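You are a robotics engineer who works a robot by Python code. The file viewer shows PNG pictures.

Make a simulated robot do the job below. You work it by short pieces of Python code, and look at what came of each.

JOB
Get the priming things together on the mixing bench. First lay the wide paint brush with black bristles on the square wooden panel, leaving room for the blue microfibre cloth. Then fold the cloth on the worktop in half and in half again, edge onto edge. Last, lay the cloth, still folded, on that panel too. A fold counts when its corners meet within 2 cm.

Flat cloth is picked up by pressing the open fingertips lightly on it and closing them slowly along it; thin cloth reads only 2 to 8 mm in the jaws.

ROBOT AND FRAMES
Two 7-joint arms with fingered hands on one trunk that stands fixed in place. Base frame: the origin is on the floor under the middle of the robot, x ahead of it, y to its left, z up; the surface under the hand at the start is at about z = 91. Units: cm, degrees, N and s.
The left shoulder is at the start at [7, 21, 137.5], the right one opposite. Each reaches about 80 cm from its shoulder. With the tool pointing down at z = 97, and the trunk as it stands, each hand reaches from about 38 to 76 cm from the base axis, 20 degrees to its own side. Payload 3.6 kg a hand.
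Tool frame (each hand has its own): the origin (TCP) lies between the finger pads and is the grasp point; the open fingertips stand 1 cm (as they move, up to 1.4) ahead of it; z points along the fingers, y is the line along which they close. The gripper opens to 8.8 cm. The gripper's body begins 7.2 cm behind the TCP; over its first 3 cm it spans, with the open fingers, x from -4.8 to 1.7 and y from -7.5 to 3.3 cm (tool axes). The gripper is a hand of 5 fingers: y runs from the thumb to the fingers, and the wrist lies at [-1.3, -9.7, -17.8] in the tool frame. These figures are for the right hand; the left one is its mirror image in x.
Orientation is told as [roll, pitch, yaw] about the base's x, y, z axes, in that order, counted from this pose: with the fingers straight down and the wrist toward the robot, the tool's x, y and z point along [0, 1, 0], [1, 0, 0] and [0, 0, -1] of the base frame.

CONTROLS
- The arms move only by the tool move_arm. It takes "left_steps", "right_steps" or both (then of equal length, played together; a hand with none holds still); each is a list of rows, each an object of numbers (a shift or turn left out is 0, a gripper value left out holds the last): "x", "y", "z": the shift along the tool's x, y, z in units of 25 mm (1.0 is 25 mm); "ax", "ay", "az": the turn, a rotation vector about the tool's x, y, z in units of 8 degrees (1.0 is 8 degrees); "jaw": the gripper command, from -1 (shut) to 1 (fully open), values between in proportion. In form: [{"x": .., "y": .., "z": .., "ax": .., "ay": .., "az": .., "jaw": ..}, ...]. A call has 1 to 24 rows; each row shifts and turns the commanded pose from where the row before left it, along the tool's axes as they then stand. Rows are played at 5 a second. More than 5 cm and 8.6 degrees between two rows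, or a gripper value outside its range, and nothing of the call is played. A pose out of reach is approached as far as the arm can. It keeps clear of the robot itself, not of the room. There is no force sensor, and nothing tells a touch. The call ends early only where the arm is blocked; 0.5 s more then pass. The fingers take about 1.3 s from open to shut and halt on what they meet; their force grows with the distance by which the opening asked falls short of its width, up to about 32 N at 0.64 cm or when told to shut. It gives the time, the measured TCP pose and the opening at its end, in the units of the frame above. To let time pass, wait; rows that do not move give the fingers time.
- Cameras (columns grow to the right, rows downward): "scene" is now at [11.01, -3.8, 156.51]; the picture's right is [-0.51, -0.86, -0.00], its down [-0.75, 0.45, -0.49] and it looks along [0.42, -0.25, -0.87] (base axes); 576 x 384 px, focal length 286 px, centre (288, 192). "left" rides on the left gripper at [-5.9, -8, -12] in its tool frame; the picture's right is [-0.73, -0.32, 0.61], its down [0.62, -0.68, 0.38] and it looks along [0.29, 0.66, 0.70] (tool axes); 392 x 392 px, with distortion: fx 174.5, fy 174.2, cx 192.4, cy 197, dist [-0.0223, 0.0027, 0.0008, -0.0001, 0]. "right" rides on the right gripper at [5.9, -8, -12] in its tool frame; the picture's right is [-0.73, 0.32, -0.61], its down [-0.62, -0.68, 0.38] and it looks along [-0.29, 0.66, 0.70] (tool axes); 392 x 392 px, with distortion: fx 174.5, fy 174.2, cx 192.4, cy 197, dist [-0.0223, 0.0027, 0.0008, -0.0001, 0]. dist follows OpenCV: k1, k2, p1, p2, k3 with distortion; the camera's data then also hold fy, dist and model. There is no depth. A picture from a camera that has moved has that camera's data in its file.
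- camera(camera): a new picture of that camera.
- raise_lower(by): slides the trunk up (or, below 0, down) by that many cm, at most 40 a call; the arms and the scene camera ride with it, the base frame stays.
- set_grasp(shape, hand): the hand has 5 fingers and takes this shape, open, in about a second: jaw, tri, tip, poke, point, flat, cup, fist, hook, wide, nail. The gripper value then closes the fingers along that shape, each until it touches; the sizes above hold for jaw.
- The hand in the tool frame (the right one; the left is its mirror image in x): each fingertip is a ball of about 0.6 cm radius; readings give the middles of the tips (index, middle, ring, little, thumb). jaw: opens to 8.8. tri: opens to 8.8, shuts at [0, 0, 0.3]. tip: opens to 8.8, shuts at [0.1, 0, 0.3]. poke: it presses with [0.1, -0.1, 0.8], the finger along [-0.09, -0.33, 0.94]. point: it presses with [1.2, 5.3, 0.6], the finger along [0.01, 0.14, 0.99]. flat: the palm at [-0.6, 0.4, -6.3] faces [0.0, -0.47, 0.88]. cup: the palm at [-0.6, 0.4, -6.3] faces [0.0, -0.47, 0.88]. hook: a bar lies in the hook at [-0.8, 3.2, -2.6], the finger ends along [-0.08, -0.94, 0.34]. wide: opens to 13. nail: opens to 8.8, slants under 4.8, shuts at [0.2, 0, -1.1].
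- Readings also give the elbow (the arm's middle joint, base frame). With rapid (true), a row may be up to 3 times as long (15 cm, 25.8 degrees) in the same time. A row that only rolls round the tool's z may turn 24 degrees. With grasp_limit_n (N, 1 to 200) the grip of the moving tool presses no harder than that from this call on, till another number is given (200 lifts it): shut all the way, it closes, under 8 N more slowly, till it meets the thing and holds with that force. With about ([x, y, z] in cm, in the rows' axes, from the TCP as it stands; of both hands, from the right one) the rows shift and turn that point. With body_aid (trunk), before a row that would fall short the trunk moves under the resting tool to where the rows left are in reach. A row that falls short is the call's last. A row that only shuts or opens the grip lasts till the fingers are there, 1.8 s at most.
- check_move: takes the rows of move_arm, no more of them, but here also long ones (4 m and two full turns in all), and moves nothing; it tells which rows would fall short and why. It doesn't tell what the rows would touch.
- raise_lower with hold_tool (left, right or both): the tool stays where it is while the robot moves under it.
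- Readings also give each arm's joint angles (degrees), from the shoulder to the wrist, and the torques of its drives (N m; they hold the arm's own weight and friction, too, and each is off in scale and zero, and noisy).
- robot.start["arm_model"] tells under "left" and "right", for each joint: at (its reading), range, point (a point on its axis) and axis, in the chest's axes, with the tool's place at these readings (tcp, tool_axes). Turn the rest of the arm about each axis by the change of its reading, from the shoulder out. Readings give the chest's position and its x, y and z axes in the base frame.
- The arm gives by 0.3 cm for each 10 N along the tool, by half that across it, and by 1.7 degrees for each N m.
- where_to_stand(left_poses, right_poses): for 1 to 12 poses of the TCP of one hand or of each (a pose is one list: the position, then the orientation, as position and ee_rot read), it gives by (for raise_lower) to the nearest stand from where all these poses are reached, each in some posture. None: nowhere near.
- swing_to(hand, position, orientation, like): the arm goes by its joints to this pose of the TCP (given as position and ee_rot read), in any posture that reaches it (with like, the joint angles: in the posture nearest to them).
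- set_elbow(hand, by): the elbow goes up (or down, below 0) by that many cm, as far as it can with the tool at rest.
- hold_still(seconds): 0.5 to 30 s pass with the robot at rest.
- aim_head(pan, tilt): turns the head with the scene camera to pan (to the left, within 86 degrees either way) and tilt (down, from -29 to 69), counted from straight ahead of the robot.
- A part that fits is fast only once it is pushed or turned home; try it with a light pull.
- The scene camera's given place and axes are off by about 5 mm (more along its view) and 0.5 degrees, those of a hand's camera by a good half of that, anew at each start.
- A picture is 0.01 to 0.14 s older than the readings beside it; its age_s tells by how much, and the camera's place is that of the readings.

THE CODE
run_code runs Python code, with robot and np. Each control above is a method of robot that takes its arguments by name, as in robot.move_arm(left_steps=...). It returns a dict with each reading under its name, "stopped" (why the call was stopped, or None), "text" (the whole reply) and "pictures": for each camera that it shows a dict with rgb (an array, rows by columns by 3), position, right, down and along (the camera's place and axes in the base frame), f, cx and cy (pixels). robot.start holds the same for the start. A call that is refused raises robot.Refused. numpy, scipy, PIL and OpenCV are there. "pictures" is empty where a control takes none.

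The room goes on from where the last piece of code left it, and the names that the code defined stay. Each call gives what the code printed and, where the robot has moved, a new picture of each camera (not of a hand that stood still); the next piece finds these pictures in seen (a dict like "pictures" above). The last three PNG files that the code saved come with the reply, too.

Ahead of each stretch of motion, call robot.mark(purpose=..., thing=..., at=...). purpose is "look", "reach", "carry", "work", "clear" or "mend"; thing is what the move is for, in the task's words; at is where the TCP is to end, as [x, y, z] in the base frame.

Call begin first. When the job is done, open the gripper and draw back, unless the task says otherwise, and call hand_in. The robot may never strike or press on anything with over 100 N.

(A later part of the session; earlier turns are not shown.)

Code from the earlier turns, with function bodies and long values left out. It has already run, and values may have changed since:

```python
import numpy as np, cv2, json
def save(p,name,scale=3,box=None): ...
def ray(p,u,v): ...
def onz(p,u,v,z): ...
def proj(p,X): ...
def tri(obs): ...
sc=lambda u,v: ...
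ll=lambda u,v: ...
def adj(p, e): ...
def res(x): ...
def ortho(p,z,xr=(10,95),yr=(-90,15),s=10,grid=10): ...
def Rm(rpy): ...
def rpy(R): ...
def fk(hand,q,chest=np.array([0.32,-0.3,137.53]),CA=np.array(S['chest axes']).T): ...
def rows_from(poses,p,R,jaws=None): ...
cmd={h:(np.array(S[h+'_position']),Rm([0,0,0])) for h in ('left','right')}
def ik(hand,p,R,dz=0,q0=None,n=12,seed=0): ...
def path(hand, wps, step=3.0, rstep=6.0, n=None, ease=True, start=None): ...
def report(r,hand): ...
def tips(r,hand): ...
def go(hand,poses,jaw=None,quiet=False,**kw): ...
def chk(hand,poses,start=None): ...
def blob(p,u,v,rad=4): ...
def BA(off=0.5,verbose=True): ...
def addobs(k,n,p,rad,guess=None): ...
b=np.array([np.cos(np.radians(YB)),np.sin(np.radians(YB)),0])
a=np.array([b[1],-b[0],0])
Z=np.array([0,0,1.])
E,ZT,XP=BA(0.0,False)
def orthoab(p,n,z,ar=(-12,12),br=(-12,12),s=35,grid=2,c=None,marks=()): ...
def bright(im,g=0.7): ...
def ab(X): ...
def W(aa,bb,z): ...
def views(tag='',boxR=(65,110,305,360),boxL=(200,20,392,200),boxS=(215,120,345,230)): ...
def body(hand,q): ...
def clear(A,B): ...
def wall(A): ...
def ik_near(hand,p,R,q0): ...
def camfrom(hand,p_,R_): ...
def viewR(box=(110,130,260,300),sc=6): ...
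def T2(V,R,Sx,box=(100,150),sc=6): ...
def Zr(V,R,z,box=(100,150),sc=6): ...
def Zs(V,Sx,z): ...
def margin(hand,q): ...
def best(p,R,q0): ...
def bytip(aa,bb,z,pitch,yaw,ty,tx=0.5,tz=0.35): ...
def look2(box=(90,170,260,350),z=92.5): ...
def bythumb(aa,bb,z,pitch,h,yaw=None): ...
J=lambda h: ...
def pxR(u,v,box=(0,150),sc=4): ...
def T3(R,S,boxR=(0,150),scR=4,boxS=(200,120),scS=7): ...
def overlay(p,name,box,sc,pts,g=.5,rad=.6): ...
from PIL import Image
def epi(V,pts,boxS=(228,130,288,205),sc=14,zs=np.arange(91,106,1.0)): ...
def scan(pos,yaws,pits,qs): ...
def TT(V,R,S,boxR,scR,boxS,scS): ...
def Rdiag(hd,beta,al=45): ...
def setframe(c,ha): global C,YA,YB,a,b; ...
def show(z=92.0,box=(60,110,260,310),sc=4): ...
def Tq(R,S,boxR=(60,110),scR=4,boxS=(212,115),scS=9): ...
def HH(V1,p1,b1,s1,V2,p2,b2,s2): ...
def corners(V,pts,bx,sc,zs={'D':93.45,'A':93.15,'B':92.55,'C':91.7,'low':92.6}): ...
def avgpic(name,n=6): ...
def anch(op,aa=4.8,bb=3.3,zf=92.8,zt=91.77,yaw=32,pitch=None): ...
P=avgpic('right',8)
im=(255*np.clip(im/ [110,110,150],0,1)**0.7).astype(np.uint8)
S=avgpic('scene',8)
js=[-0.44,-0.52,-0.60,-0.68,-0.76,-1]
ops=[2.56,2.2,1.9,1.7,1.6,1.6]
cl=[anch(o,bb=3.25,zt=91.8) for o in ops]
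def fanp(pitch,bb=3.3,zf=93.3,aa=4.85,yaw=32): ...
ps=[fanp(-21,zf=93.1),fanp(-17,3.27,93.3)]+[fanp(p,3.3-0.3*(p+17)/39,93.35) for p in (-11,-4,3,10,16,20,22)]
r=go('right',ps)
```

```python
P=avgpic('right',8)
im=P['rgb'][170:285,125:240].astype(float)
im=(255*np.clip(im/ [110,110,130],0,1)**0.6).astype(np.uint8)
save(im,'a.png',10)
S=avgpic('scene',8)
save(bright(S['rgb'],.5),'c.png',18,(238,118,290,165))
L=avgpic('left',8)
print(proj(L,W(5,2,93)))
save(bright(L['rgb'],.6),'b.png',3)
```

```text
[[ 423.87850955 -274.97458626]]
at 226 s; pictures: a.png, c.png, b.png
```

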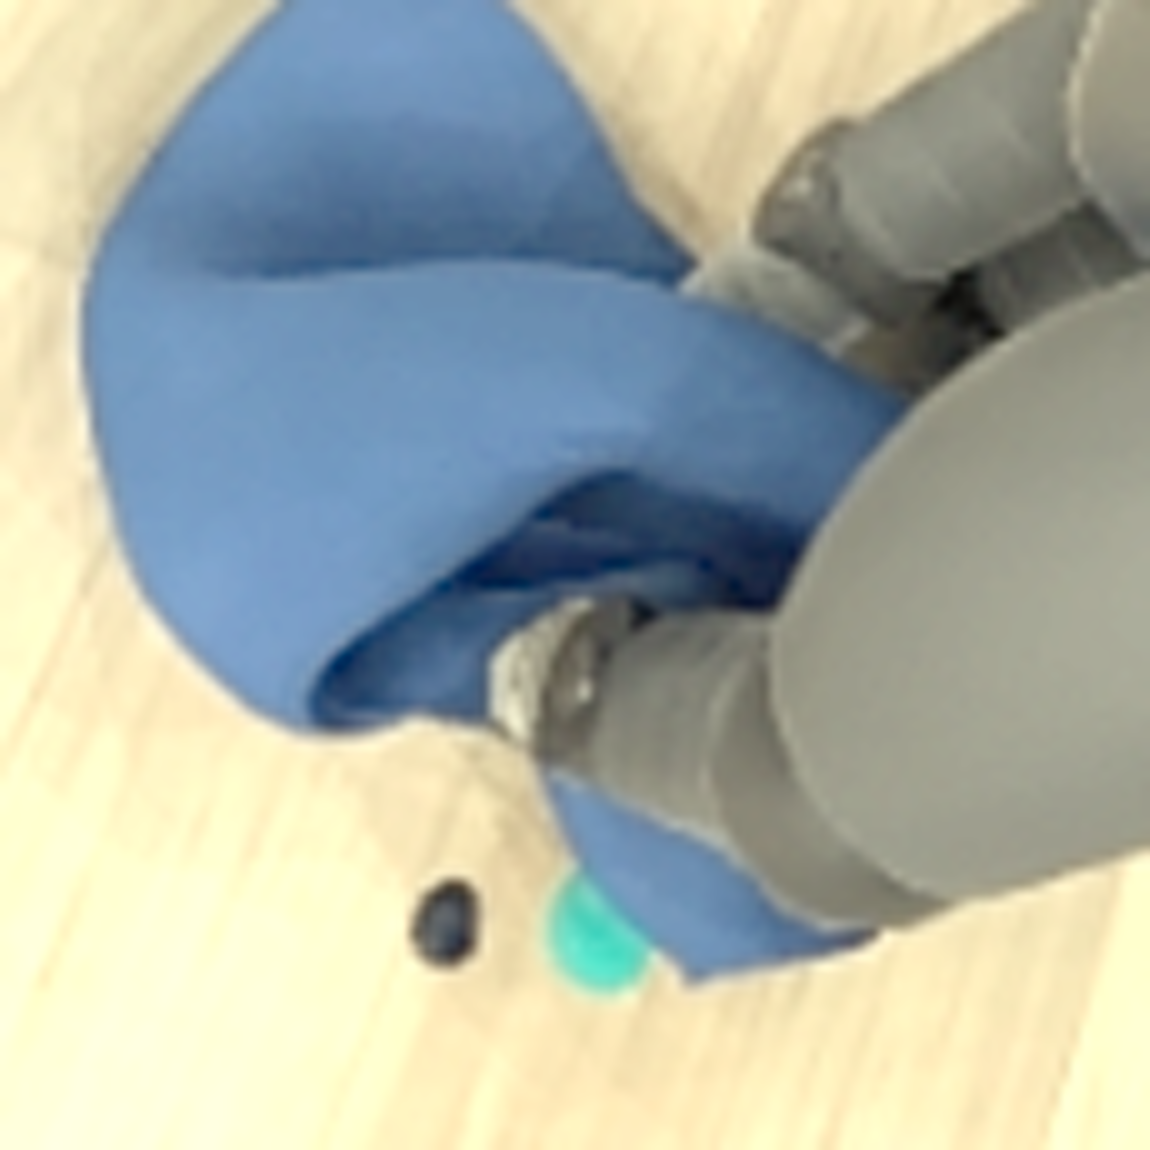

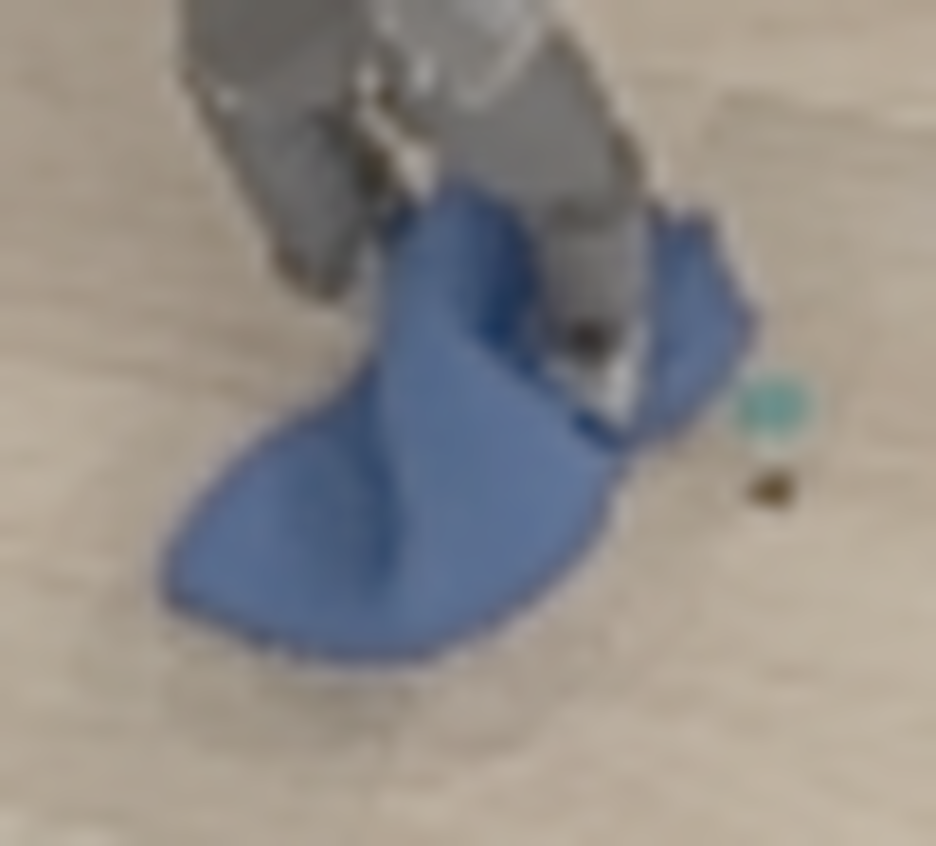

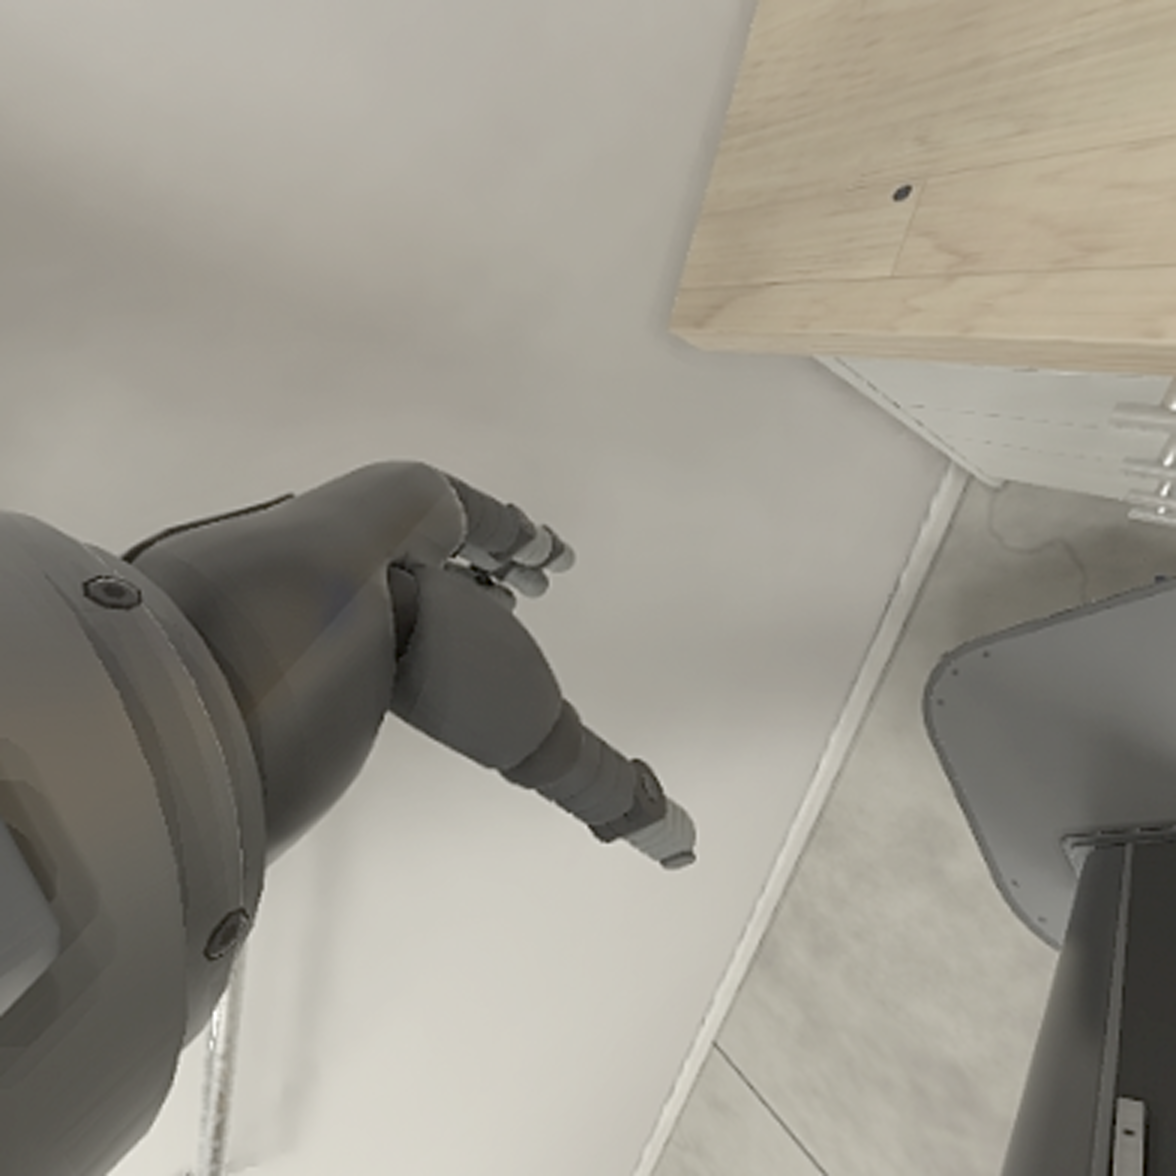

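```python
def rel(op,pitch,zf=92.85,bb=2.85,aa=4.85,yaw=32): return bytip(aa,bb,zf,pitch,yaw,max(op/2+0.58,1.05),0.5,0.3)
seq=[(0.7,21,93.2,None),(0.7,20,92.9,None),(1.3,18,92.85,-0.7),(2.0,14,92.85,-0.55),(2.7,10,92.85,-0.39),(3.4,6,92.85,-0.23),(4.1,3,92.85,-0.07),(4.8,1,92.85,0.09),(5.3,0,92.9,0.2)]
ps=[rel(o,p,z) for o,p,z,j in seq]
up=path('right',[(ps[-1][0]+Z*1.5+b*0.3,Rm([0,0,32])),(ps[-1][0]+Z*5.2+b*0.9+a*0.5,Rm([0,4,32]))],n=6,start=ps[-1])
robot.mark(purpose='clear',thing='blue microfibre cloth',at=[float(x) for x in up[-1][0]])
r=go('right',ps+up,jaw=[s[3] for s in seq]+[None]*6)
print(ab(tips(r,'right')))
V=show(92.5,box=(60,110,260,310),sc=5)
```

```text
t 229.4 stopped None
  position [56.8, -27.49, 98.38]
  ee_rot [0.0, 3.9, 32.1]
  opening 5.29
  fingertips [[0.45, 3.16, 0.29], [-0.83, 3.21, 0.31], [-2.25, 3.28, 0.0], [-3.54, 3.47, -0.99], [-0.01, -3.29, 0.29]]
  joint angles [70.4, 53.3, -99.1, 81.7, 81.6, -30.7, -0.9]
  joint torques [16.39, 1.83, 4.63, 0.6, 0.05, 0.28, -0.01]
  elbow [25.89, -43.85, 130.13]
  cmd [ 56.84 -27.39  98.4 ] [-0.  4. 32.] chest [0.38, -0.2, 137.42]
[[ 5.46  3.56 97.88]
 [ 6.74  3.61 97.85]
 [ 8.16  3.71 98.16]
 [ 9.45  3.97 99.13]
 [ 5.93 -2.87 98.31]]
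at 229 s; pictures: scene, right, a.png, c.png, b.png
```

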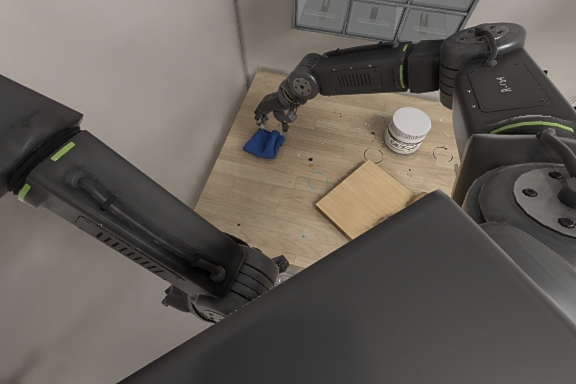

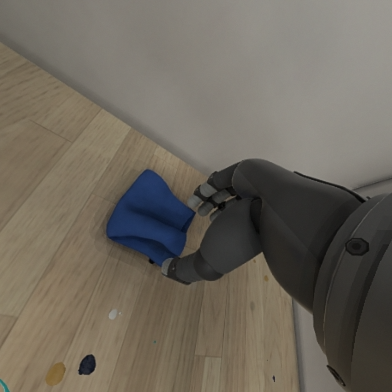

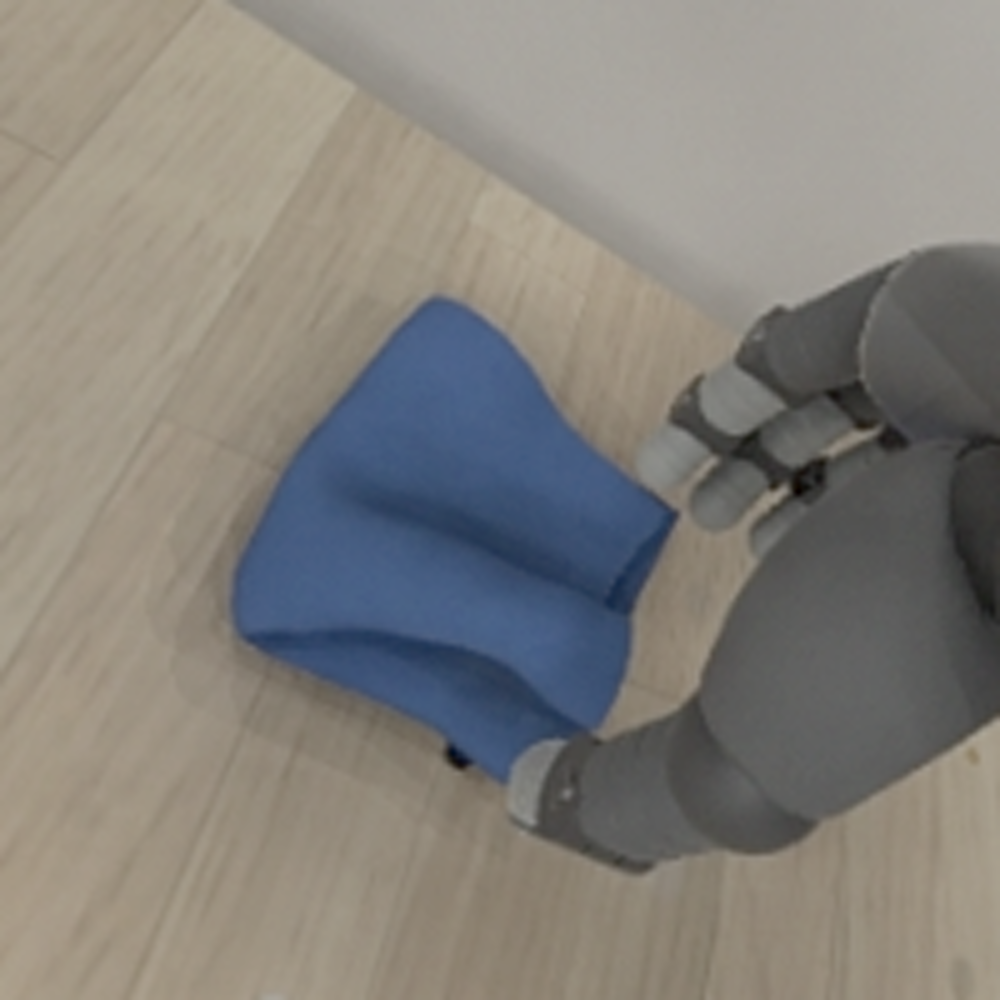

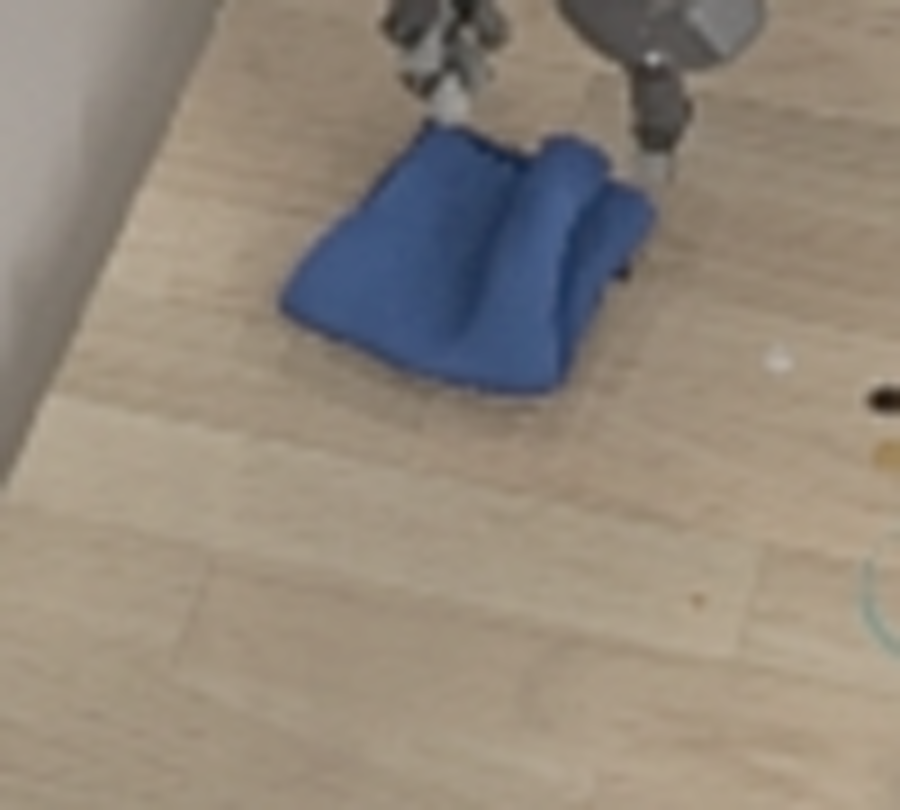

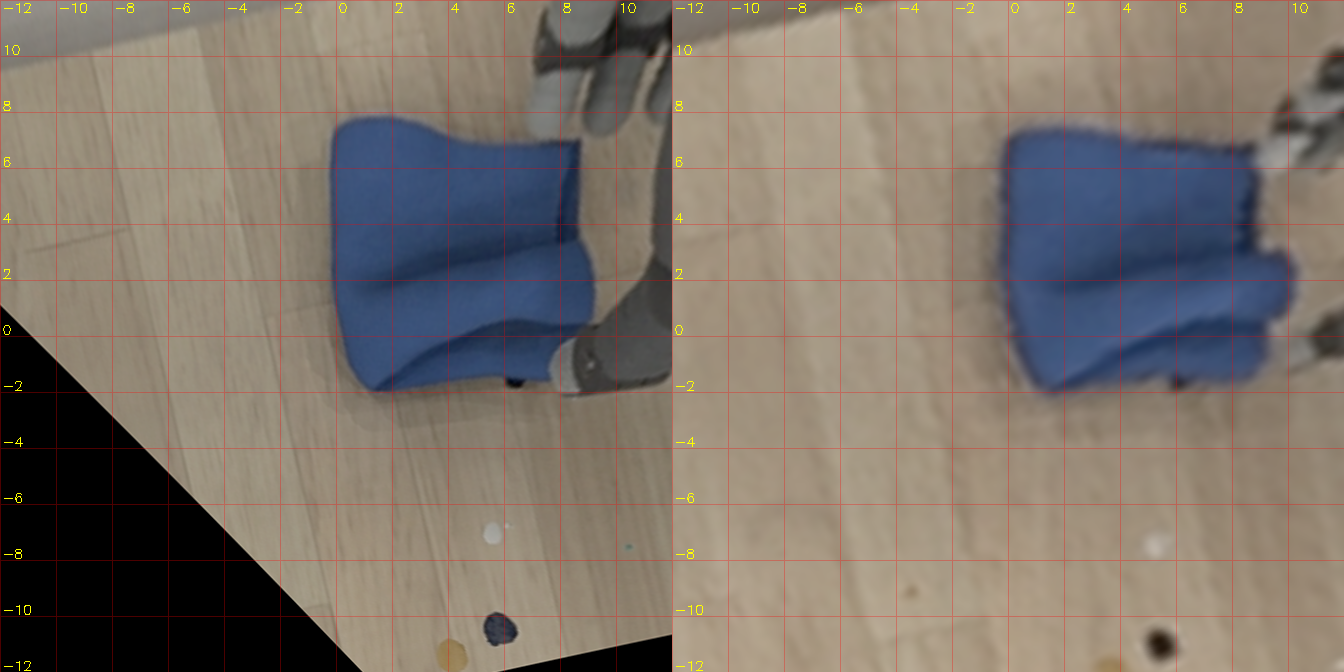

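```python
P=avgpic('right',8);S=avgpic('scene',10)
im=P['rgb'][160:250,135:215].astype(float)
im=(255*np.clip(im/ [140,140,150],0,1)**0.7).astype(np.uint8)
save(im,'a.png',12)
save(bright(S['rgb']),'c.png',14,(232,118,296,170))
Image.fromarray(np.hstack([orthoab(P,'right',92.5,ar=(-4,13),br=(-6,11),s=36),orthoab(S,'scene',92.5,ar=(-4,13),br=(-6,11),s=36)])).save('b.png')
print(ab(P['position']))
```

```text
[ -0.16  -6.66 110.84]
at 229 s; pictures: a.png, c.png, b.png
```

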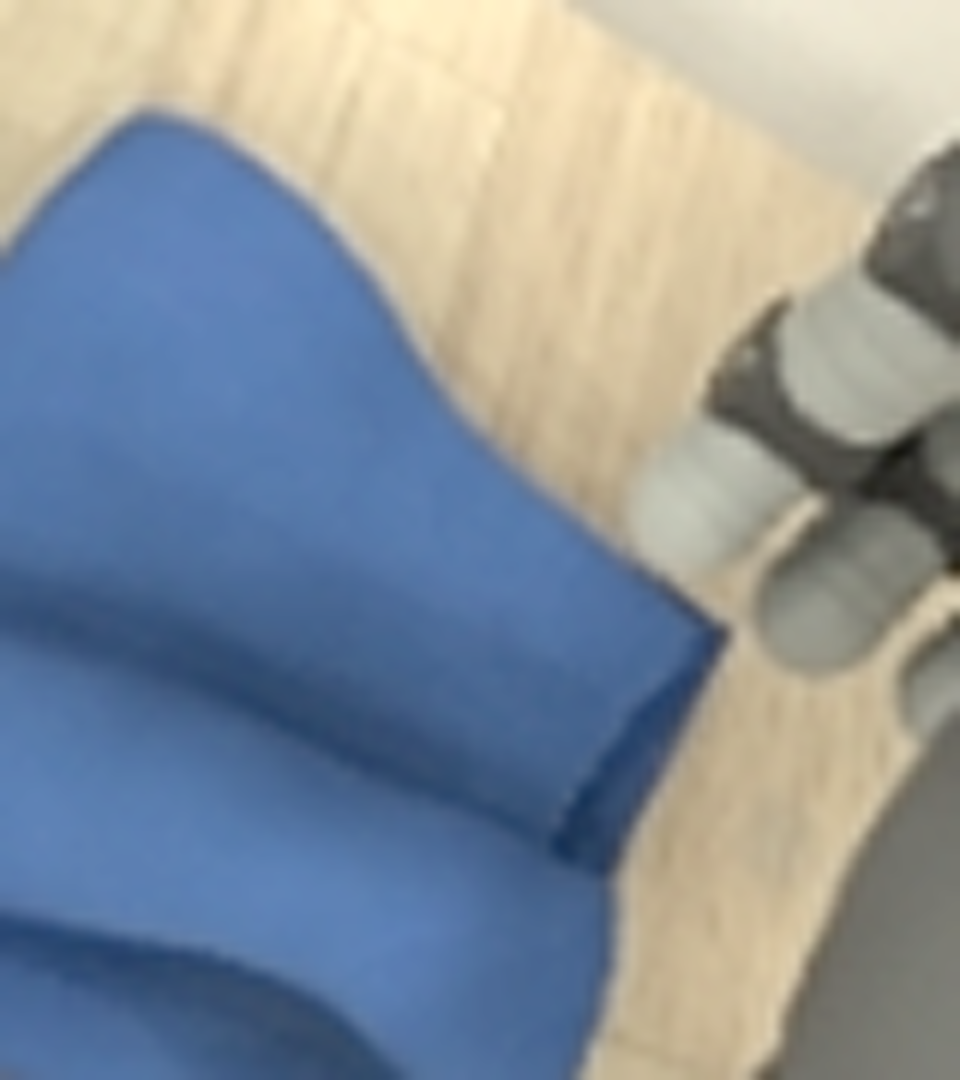

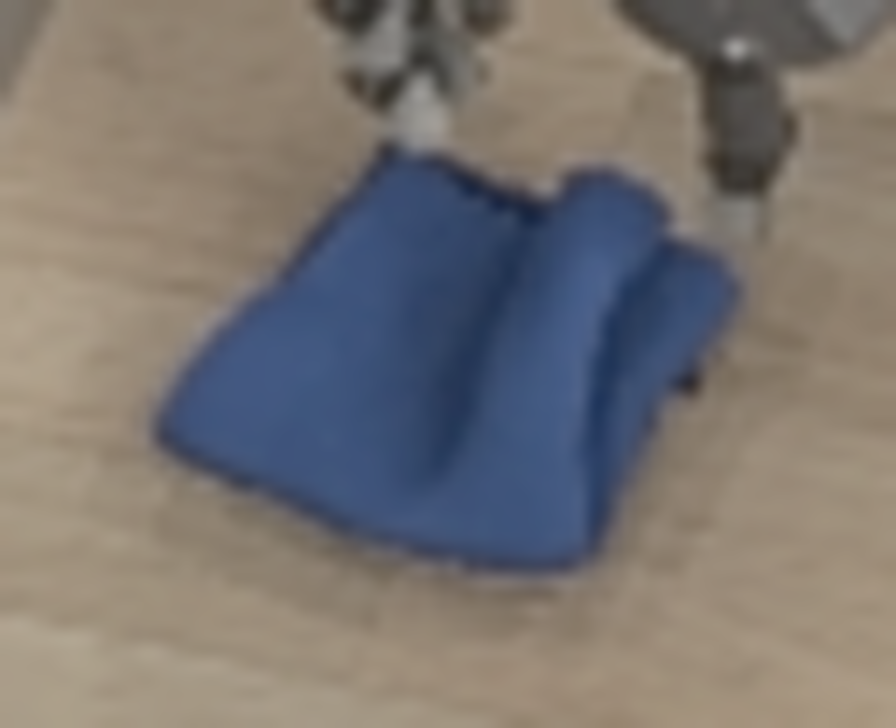

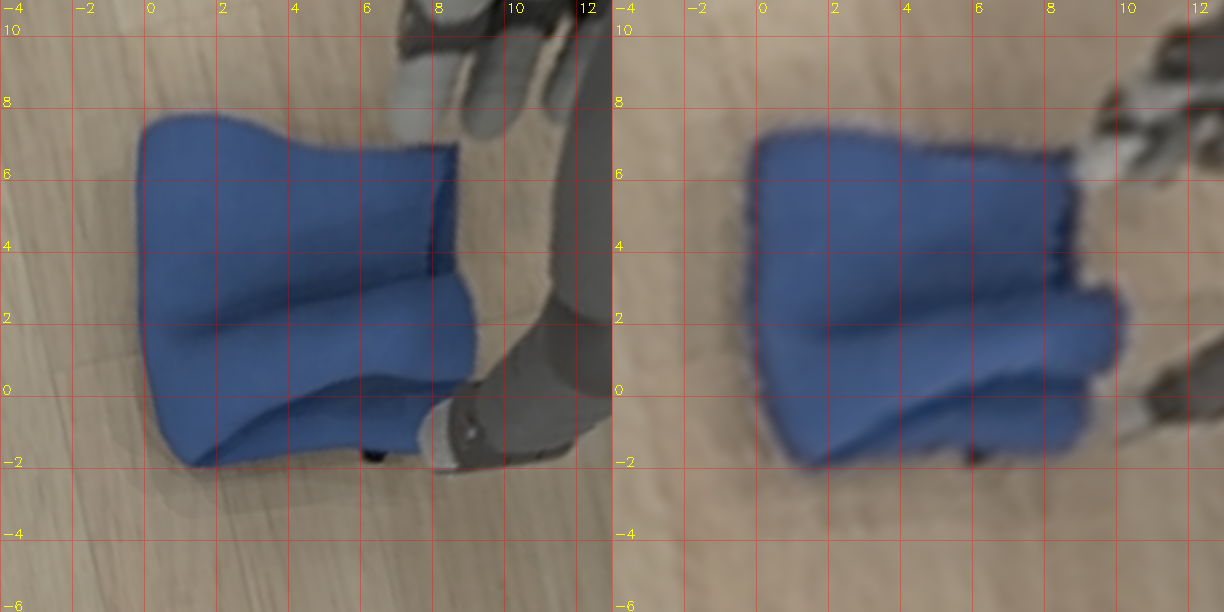

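```python
p1=anch(5.1,bb=3.3)
down=path('right',[(p1[0]+Z*2.0+b*0.05,Rm([0,-8,32])),p1],n=7)
js=[0.04,-0.04,-0.12,-0.2,-0.28,-0.36,-0.44,-0.52,-0.60,-0.68,-0.76,-1]
ops=[4.68,4.32,3.97,3.62,3.27,2.92,2.56,2.2,1.9,1.7,1.6,1.6]
pit=[None]*7+[-20.5,-23,-25.5,-27,-27]
cl=[anch(o,bb=3.3,zt=91.78,pitch=p) for o,p in zip(ops,pit)]
robot.mark(purpose='reach',thing='blue microfibre cloth',at=[float(x) for x in cl[-1][0]])
r=go('right',down+cl,jaw=[None]*7+js,grasp_limit_n=14)
def gap(r):
    T=np.array(r['right_fingertips']);return (np.linalg.norm(T[:2]-T[4],axis=1)-1.2).round(2)
print(ab(tips(r,'right')),gap(r))
V=show(92.5,box=(80,110,280,310),sc=5)
```

```text
t 233.7 stopped None
  position [57.76, -26.28, 92.4]
  ee_rot [0.1, -27.0, 32.3]
  opening 1.55
  fingertips [[0.52, 1.3, 0.27], [-1.03, 1.36, 0.22], [-2.37, 1.09, 0.08], [-3.64, 1.06, -0.97], [0.01, -0.71, 0.02]]
  joint angles [21.9, 43.2, -42.1, 70.9, 120.9, -16.6, -77.3]
  joint torques [10.45, 4.85, 3.51, 2.46, -0.03, 0.12, 0.01]
  elbow [18.08, -40.75, 116.2]
  cmd [ 57.77 -26.21  92.47] [  0. -27.  32.] chest [0.22, -0.2, 137.49]
[[ 4.87  3.16 92.75]
 [ 6.42  3.2  92.82]
 [ 7.76  2.91 92.82]
 [ 9.04  2.41 93.74]
 [ 5.39  1.26 92.06]] [0.89 1.13]
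at 234 s; pictures: scene, right, a.png, c.png, b.png
```

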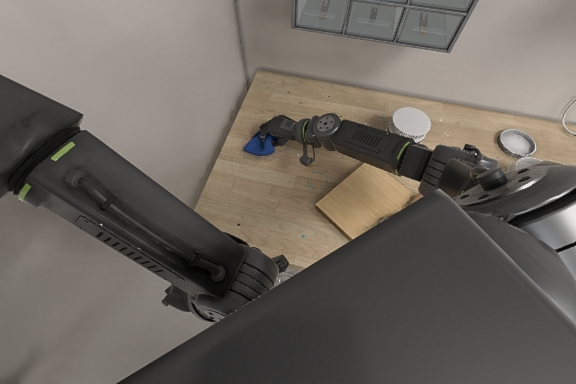

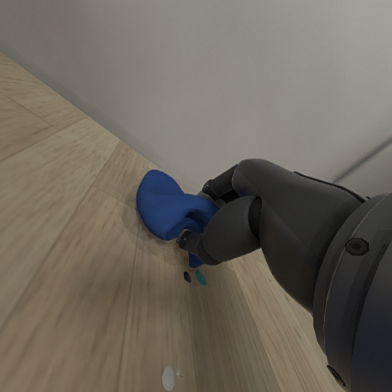

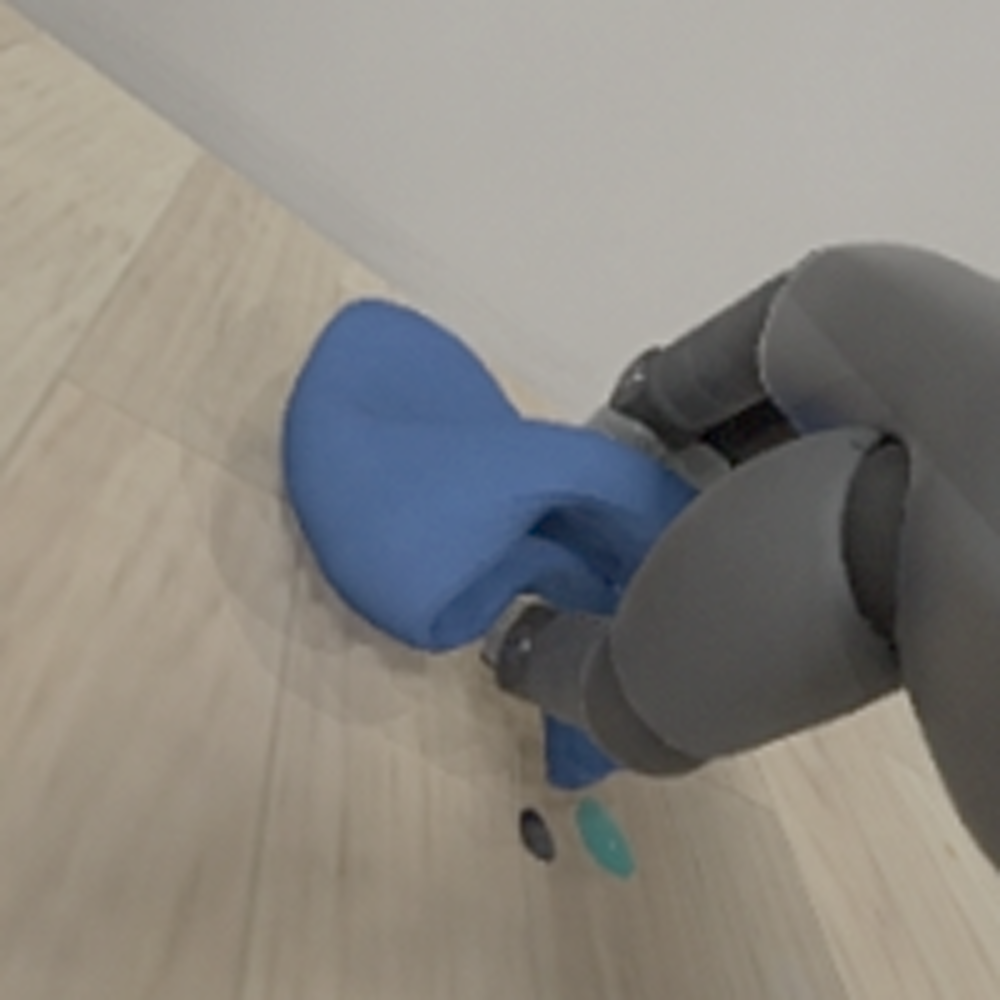

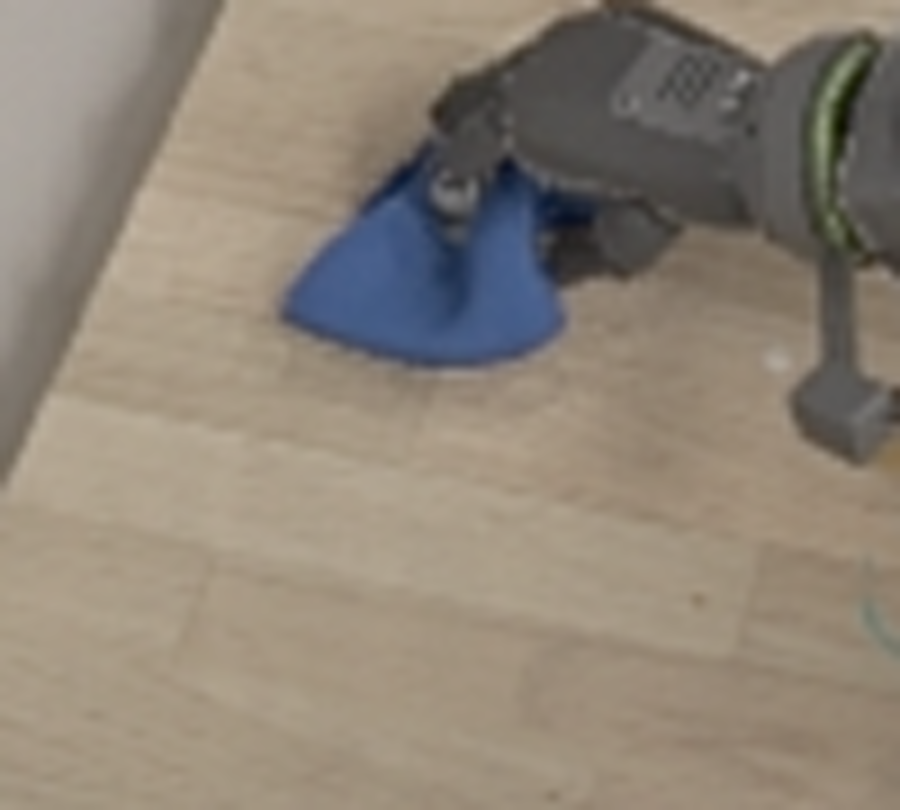

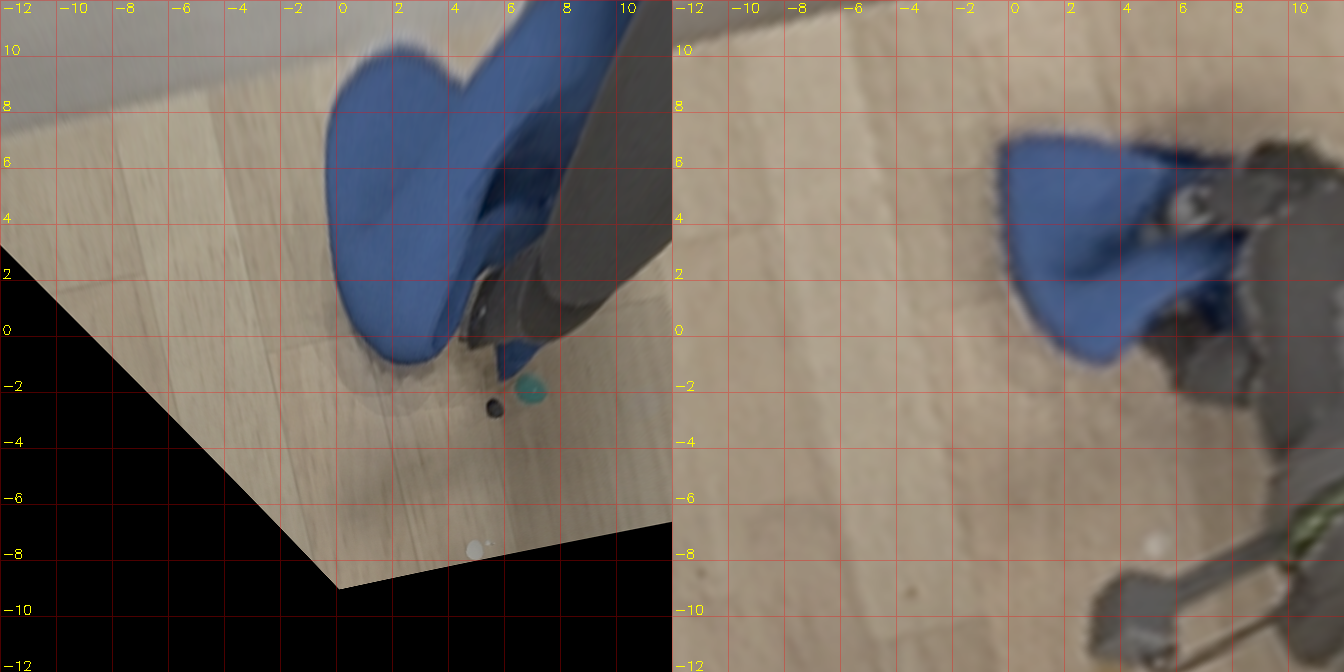

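```python
def ip(x,y,z,pitch,yaw,ty=1.25):
    R=Rm([0,pitch,yaw]);return (np.array([x,y,z])-R@np.array([0.5,ty,0.27]),R)
w1=[ip(57.9,-25.6,93.5,-26.5,32),ip(54.5,-27.8,94.7,-25,29.5),ip(46,-33.2,95.9,-21,20)]
w2=[ip(41,-36,96.3,-19,14),ip(36,-37.7,96.3,-16,11.3),ip(32.5,-38.4,95.9,-9,11.3),ip(30.66,-38.8,95.5,4,11.3),ip(30.6,-38.8,95.1,10,11.3)]
ps=path('right',w1,step=1.7,rstep=4)
print(len(ps))
o=chk('right',ps+w2)
if o['text'].startswith('every row'):
    robot.mark(purpose='carry',thing='blue microfibre cloth',at=[float(x) for x in w2[-1][0]])
    r=go('right',ps)
    print(tips(r,'right').round(2),gap(r))
    V={n:avgpic(n,4) for n in ('right','scene')}
    save(bright(V['right']['rgb'],.6),'a.png',5,(80,110,280,310))
    u,v=proj(V['scene'],cmd['right'][0])[0].astype(int)
    save(bright(V['scene']['rgb']),'c.png',9,(u-50,v-45,u+50,v+45))
```

```text
12
every row is in reach
right fingertips at the last pose, as now bent (base frame): [[30.7, -38.7, 95.0], [31.0, -40.2, 95.0], [31.0, -41.6, 95.3], [31.5, -42.8, 96.4], [28.9, -39.6, 95.7]]
t 236.6 stopped None
  position [44.79, -34.08, 95.79]
  ee_rot [0.2, -21.1, 20.1]
  opening 1.18
  fingertips [[0.47, 1.18, 0.28], [-0.93, 1.31, 0.38], [-2.28, 0.84, 0.18], [-3.57, 0.89, -1.01], [-0.09, -0.66, 0.1]]
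  joint angles [8.7, 75.0, -53.5, 103.1, 125.3, 11.0, -58.8]
  joint torques [7.23, 8.67, 4.11, 2.2, -0.21, 0.2, 0.01]
  elbow [10.47, -50.51, 127.58]
  cmd [ 44.98 -34.1   95.7 ] [  0. -21.  20.] chest [0.38, -0.29, 137.42]
[[ 45.76 -33.22  95.96]
 [ 46.39 -34.48  95.9 ]
 [ 46.37 -35.93  95.92]
 [ 46.46 -37.27  97.04]
 [ 44.28 -34.36  95.46]] [0.73 0.96]
at 237 s; pictures: scene, right, a.png, c.png
```

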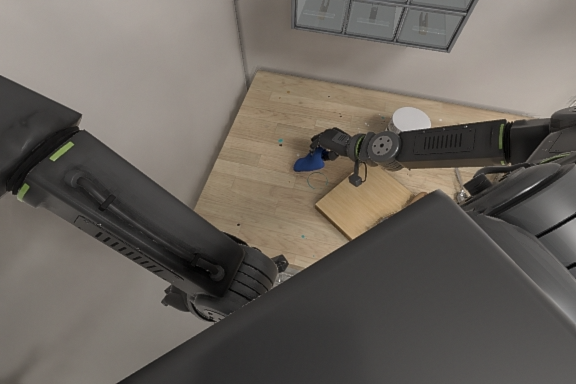

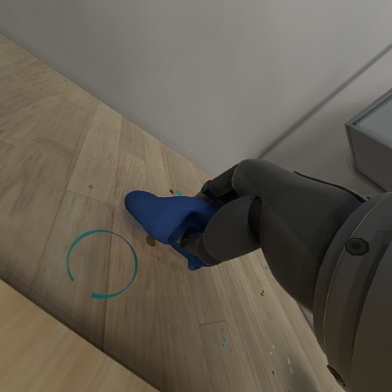

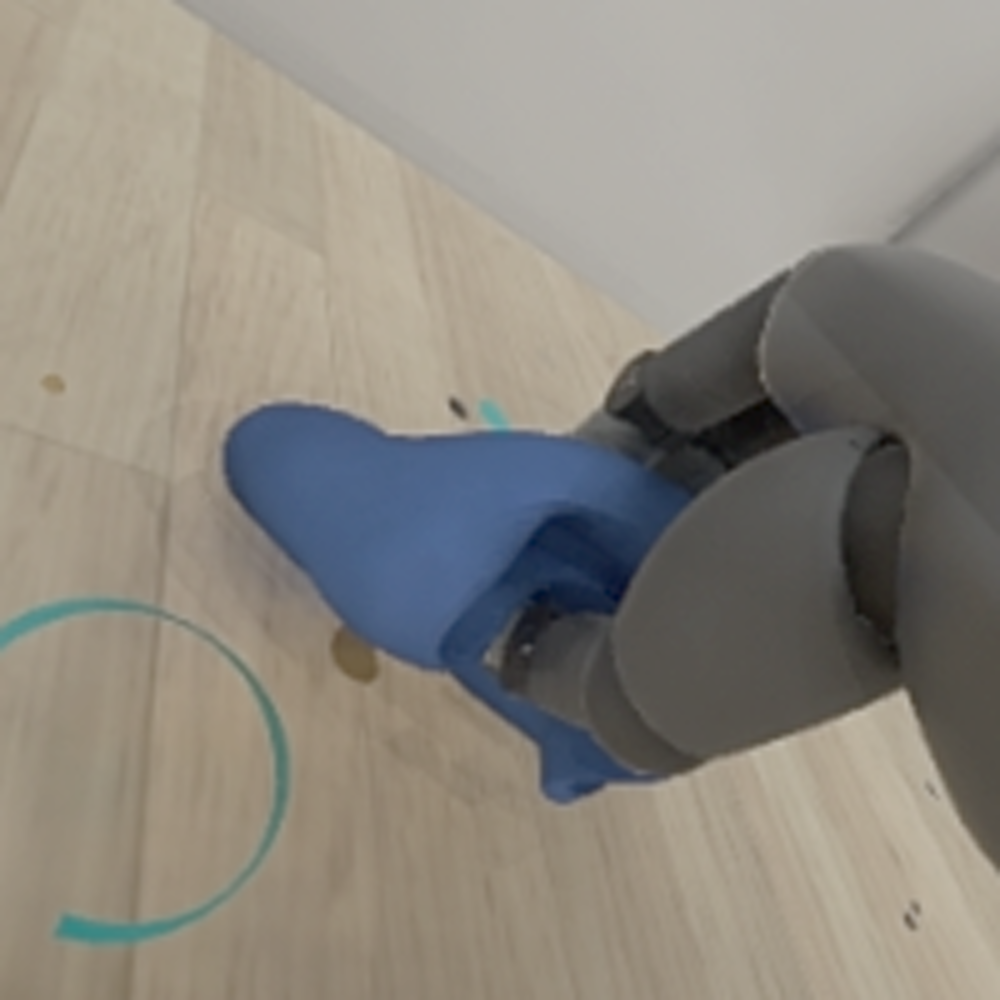

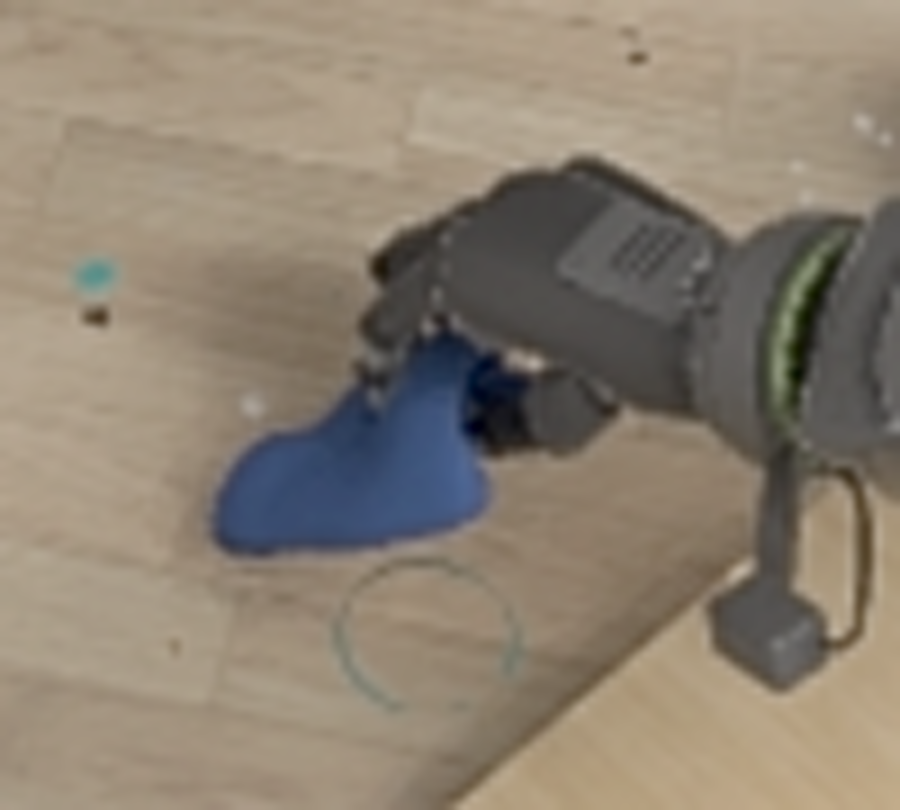

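```python
w2=[ip(41,-36,96.4,-21,14.5),ip(36.5,-37.6,96.5,-21,11.5),ip(32.3,-38.5,96.0,-17,11.3)]
ps=path('right',w2,step=1.5,rstep=4)
print(len(ps))
r=go('right',ps)
print(tips(r,'right').round(2),gap(r))
def look2():
    V={n:avgpic(n,4) for n in ('right','scene')}
    save(bright(V['right']['rgb'],.6),'a.png',5,(70,110,270,310))
    u,v=proj(V['scene'],np.array([31,-38,93.4]))[0].astype(int)
    save(bright(V['scene']['rgb']),'c.png',8,(u-65,v-55,u+65,v+55))
    Image.fromarray(np.hstack([ortho(adj(dict(V[n],rgb=bright(V[n]['rgb'])),E[n]),94.0,xr=(18,44),yr=(-52,-24),s=22,grid=2) for n in ('right','scene')])).save('b.png')
    return V
V=look2()
```

```text
13
t 239.7 stopped None
  position [31.05, -39.14, 95.98]
  ee_rot [0.1, -17.2, 11.6]
  opening 1.16
  fingertips [[0.47, 1.18, 0.28], [-0.93, 1.31, 0.38], [-2.28, 0.84, 0.18], [-3.57, 0.89, -1.01], [-0.09, -0.66, 0.1]]
  joint angles [-13.5, 93.9, -58.0, 116.3, 107.7, 37.2, -32.8]
  joint torques [3.95, 9.57, 2.2, 1.27, -0.3, 0.44, 0.04]
  elbow [8.48, -51.87, 136.68]
  cmd [ 31.15 -39.24  95.89] [  0.  -17.   11.3] chest [0.34, -0.3, 137.42]
[[ 32.14 -38.44  96.06]
 [ 32.57 -39.78  96.  ]
 [ 32.35 -41.2   96.05]
 [ 32.31 -42.53  97.2 ]
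 [ 30.48 -39.35  95.69]] [0.73 0.96]
at 240 s; pictures: scene, right, a.png, c.png, b.png
```

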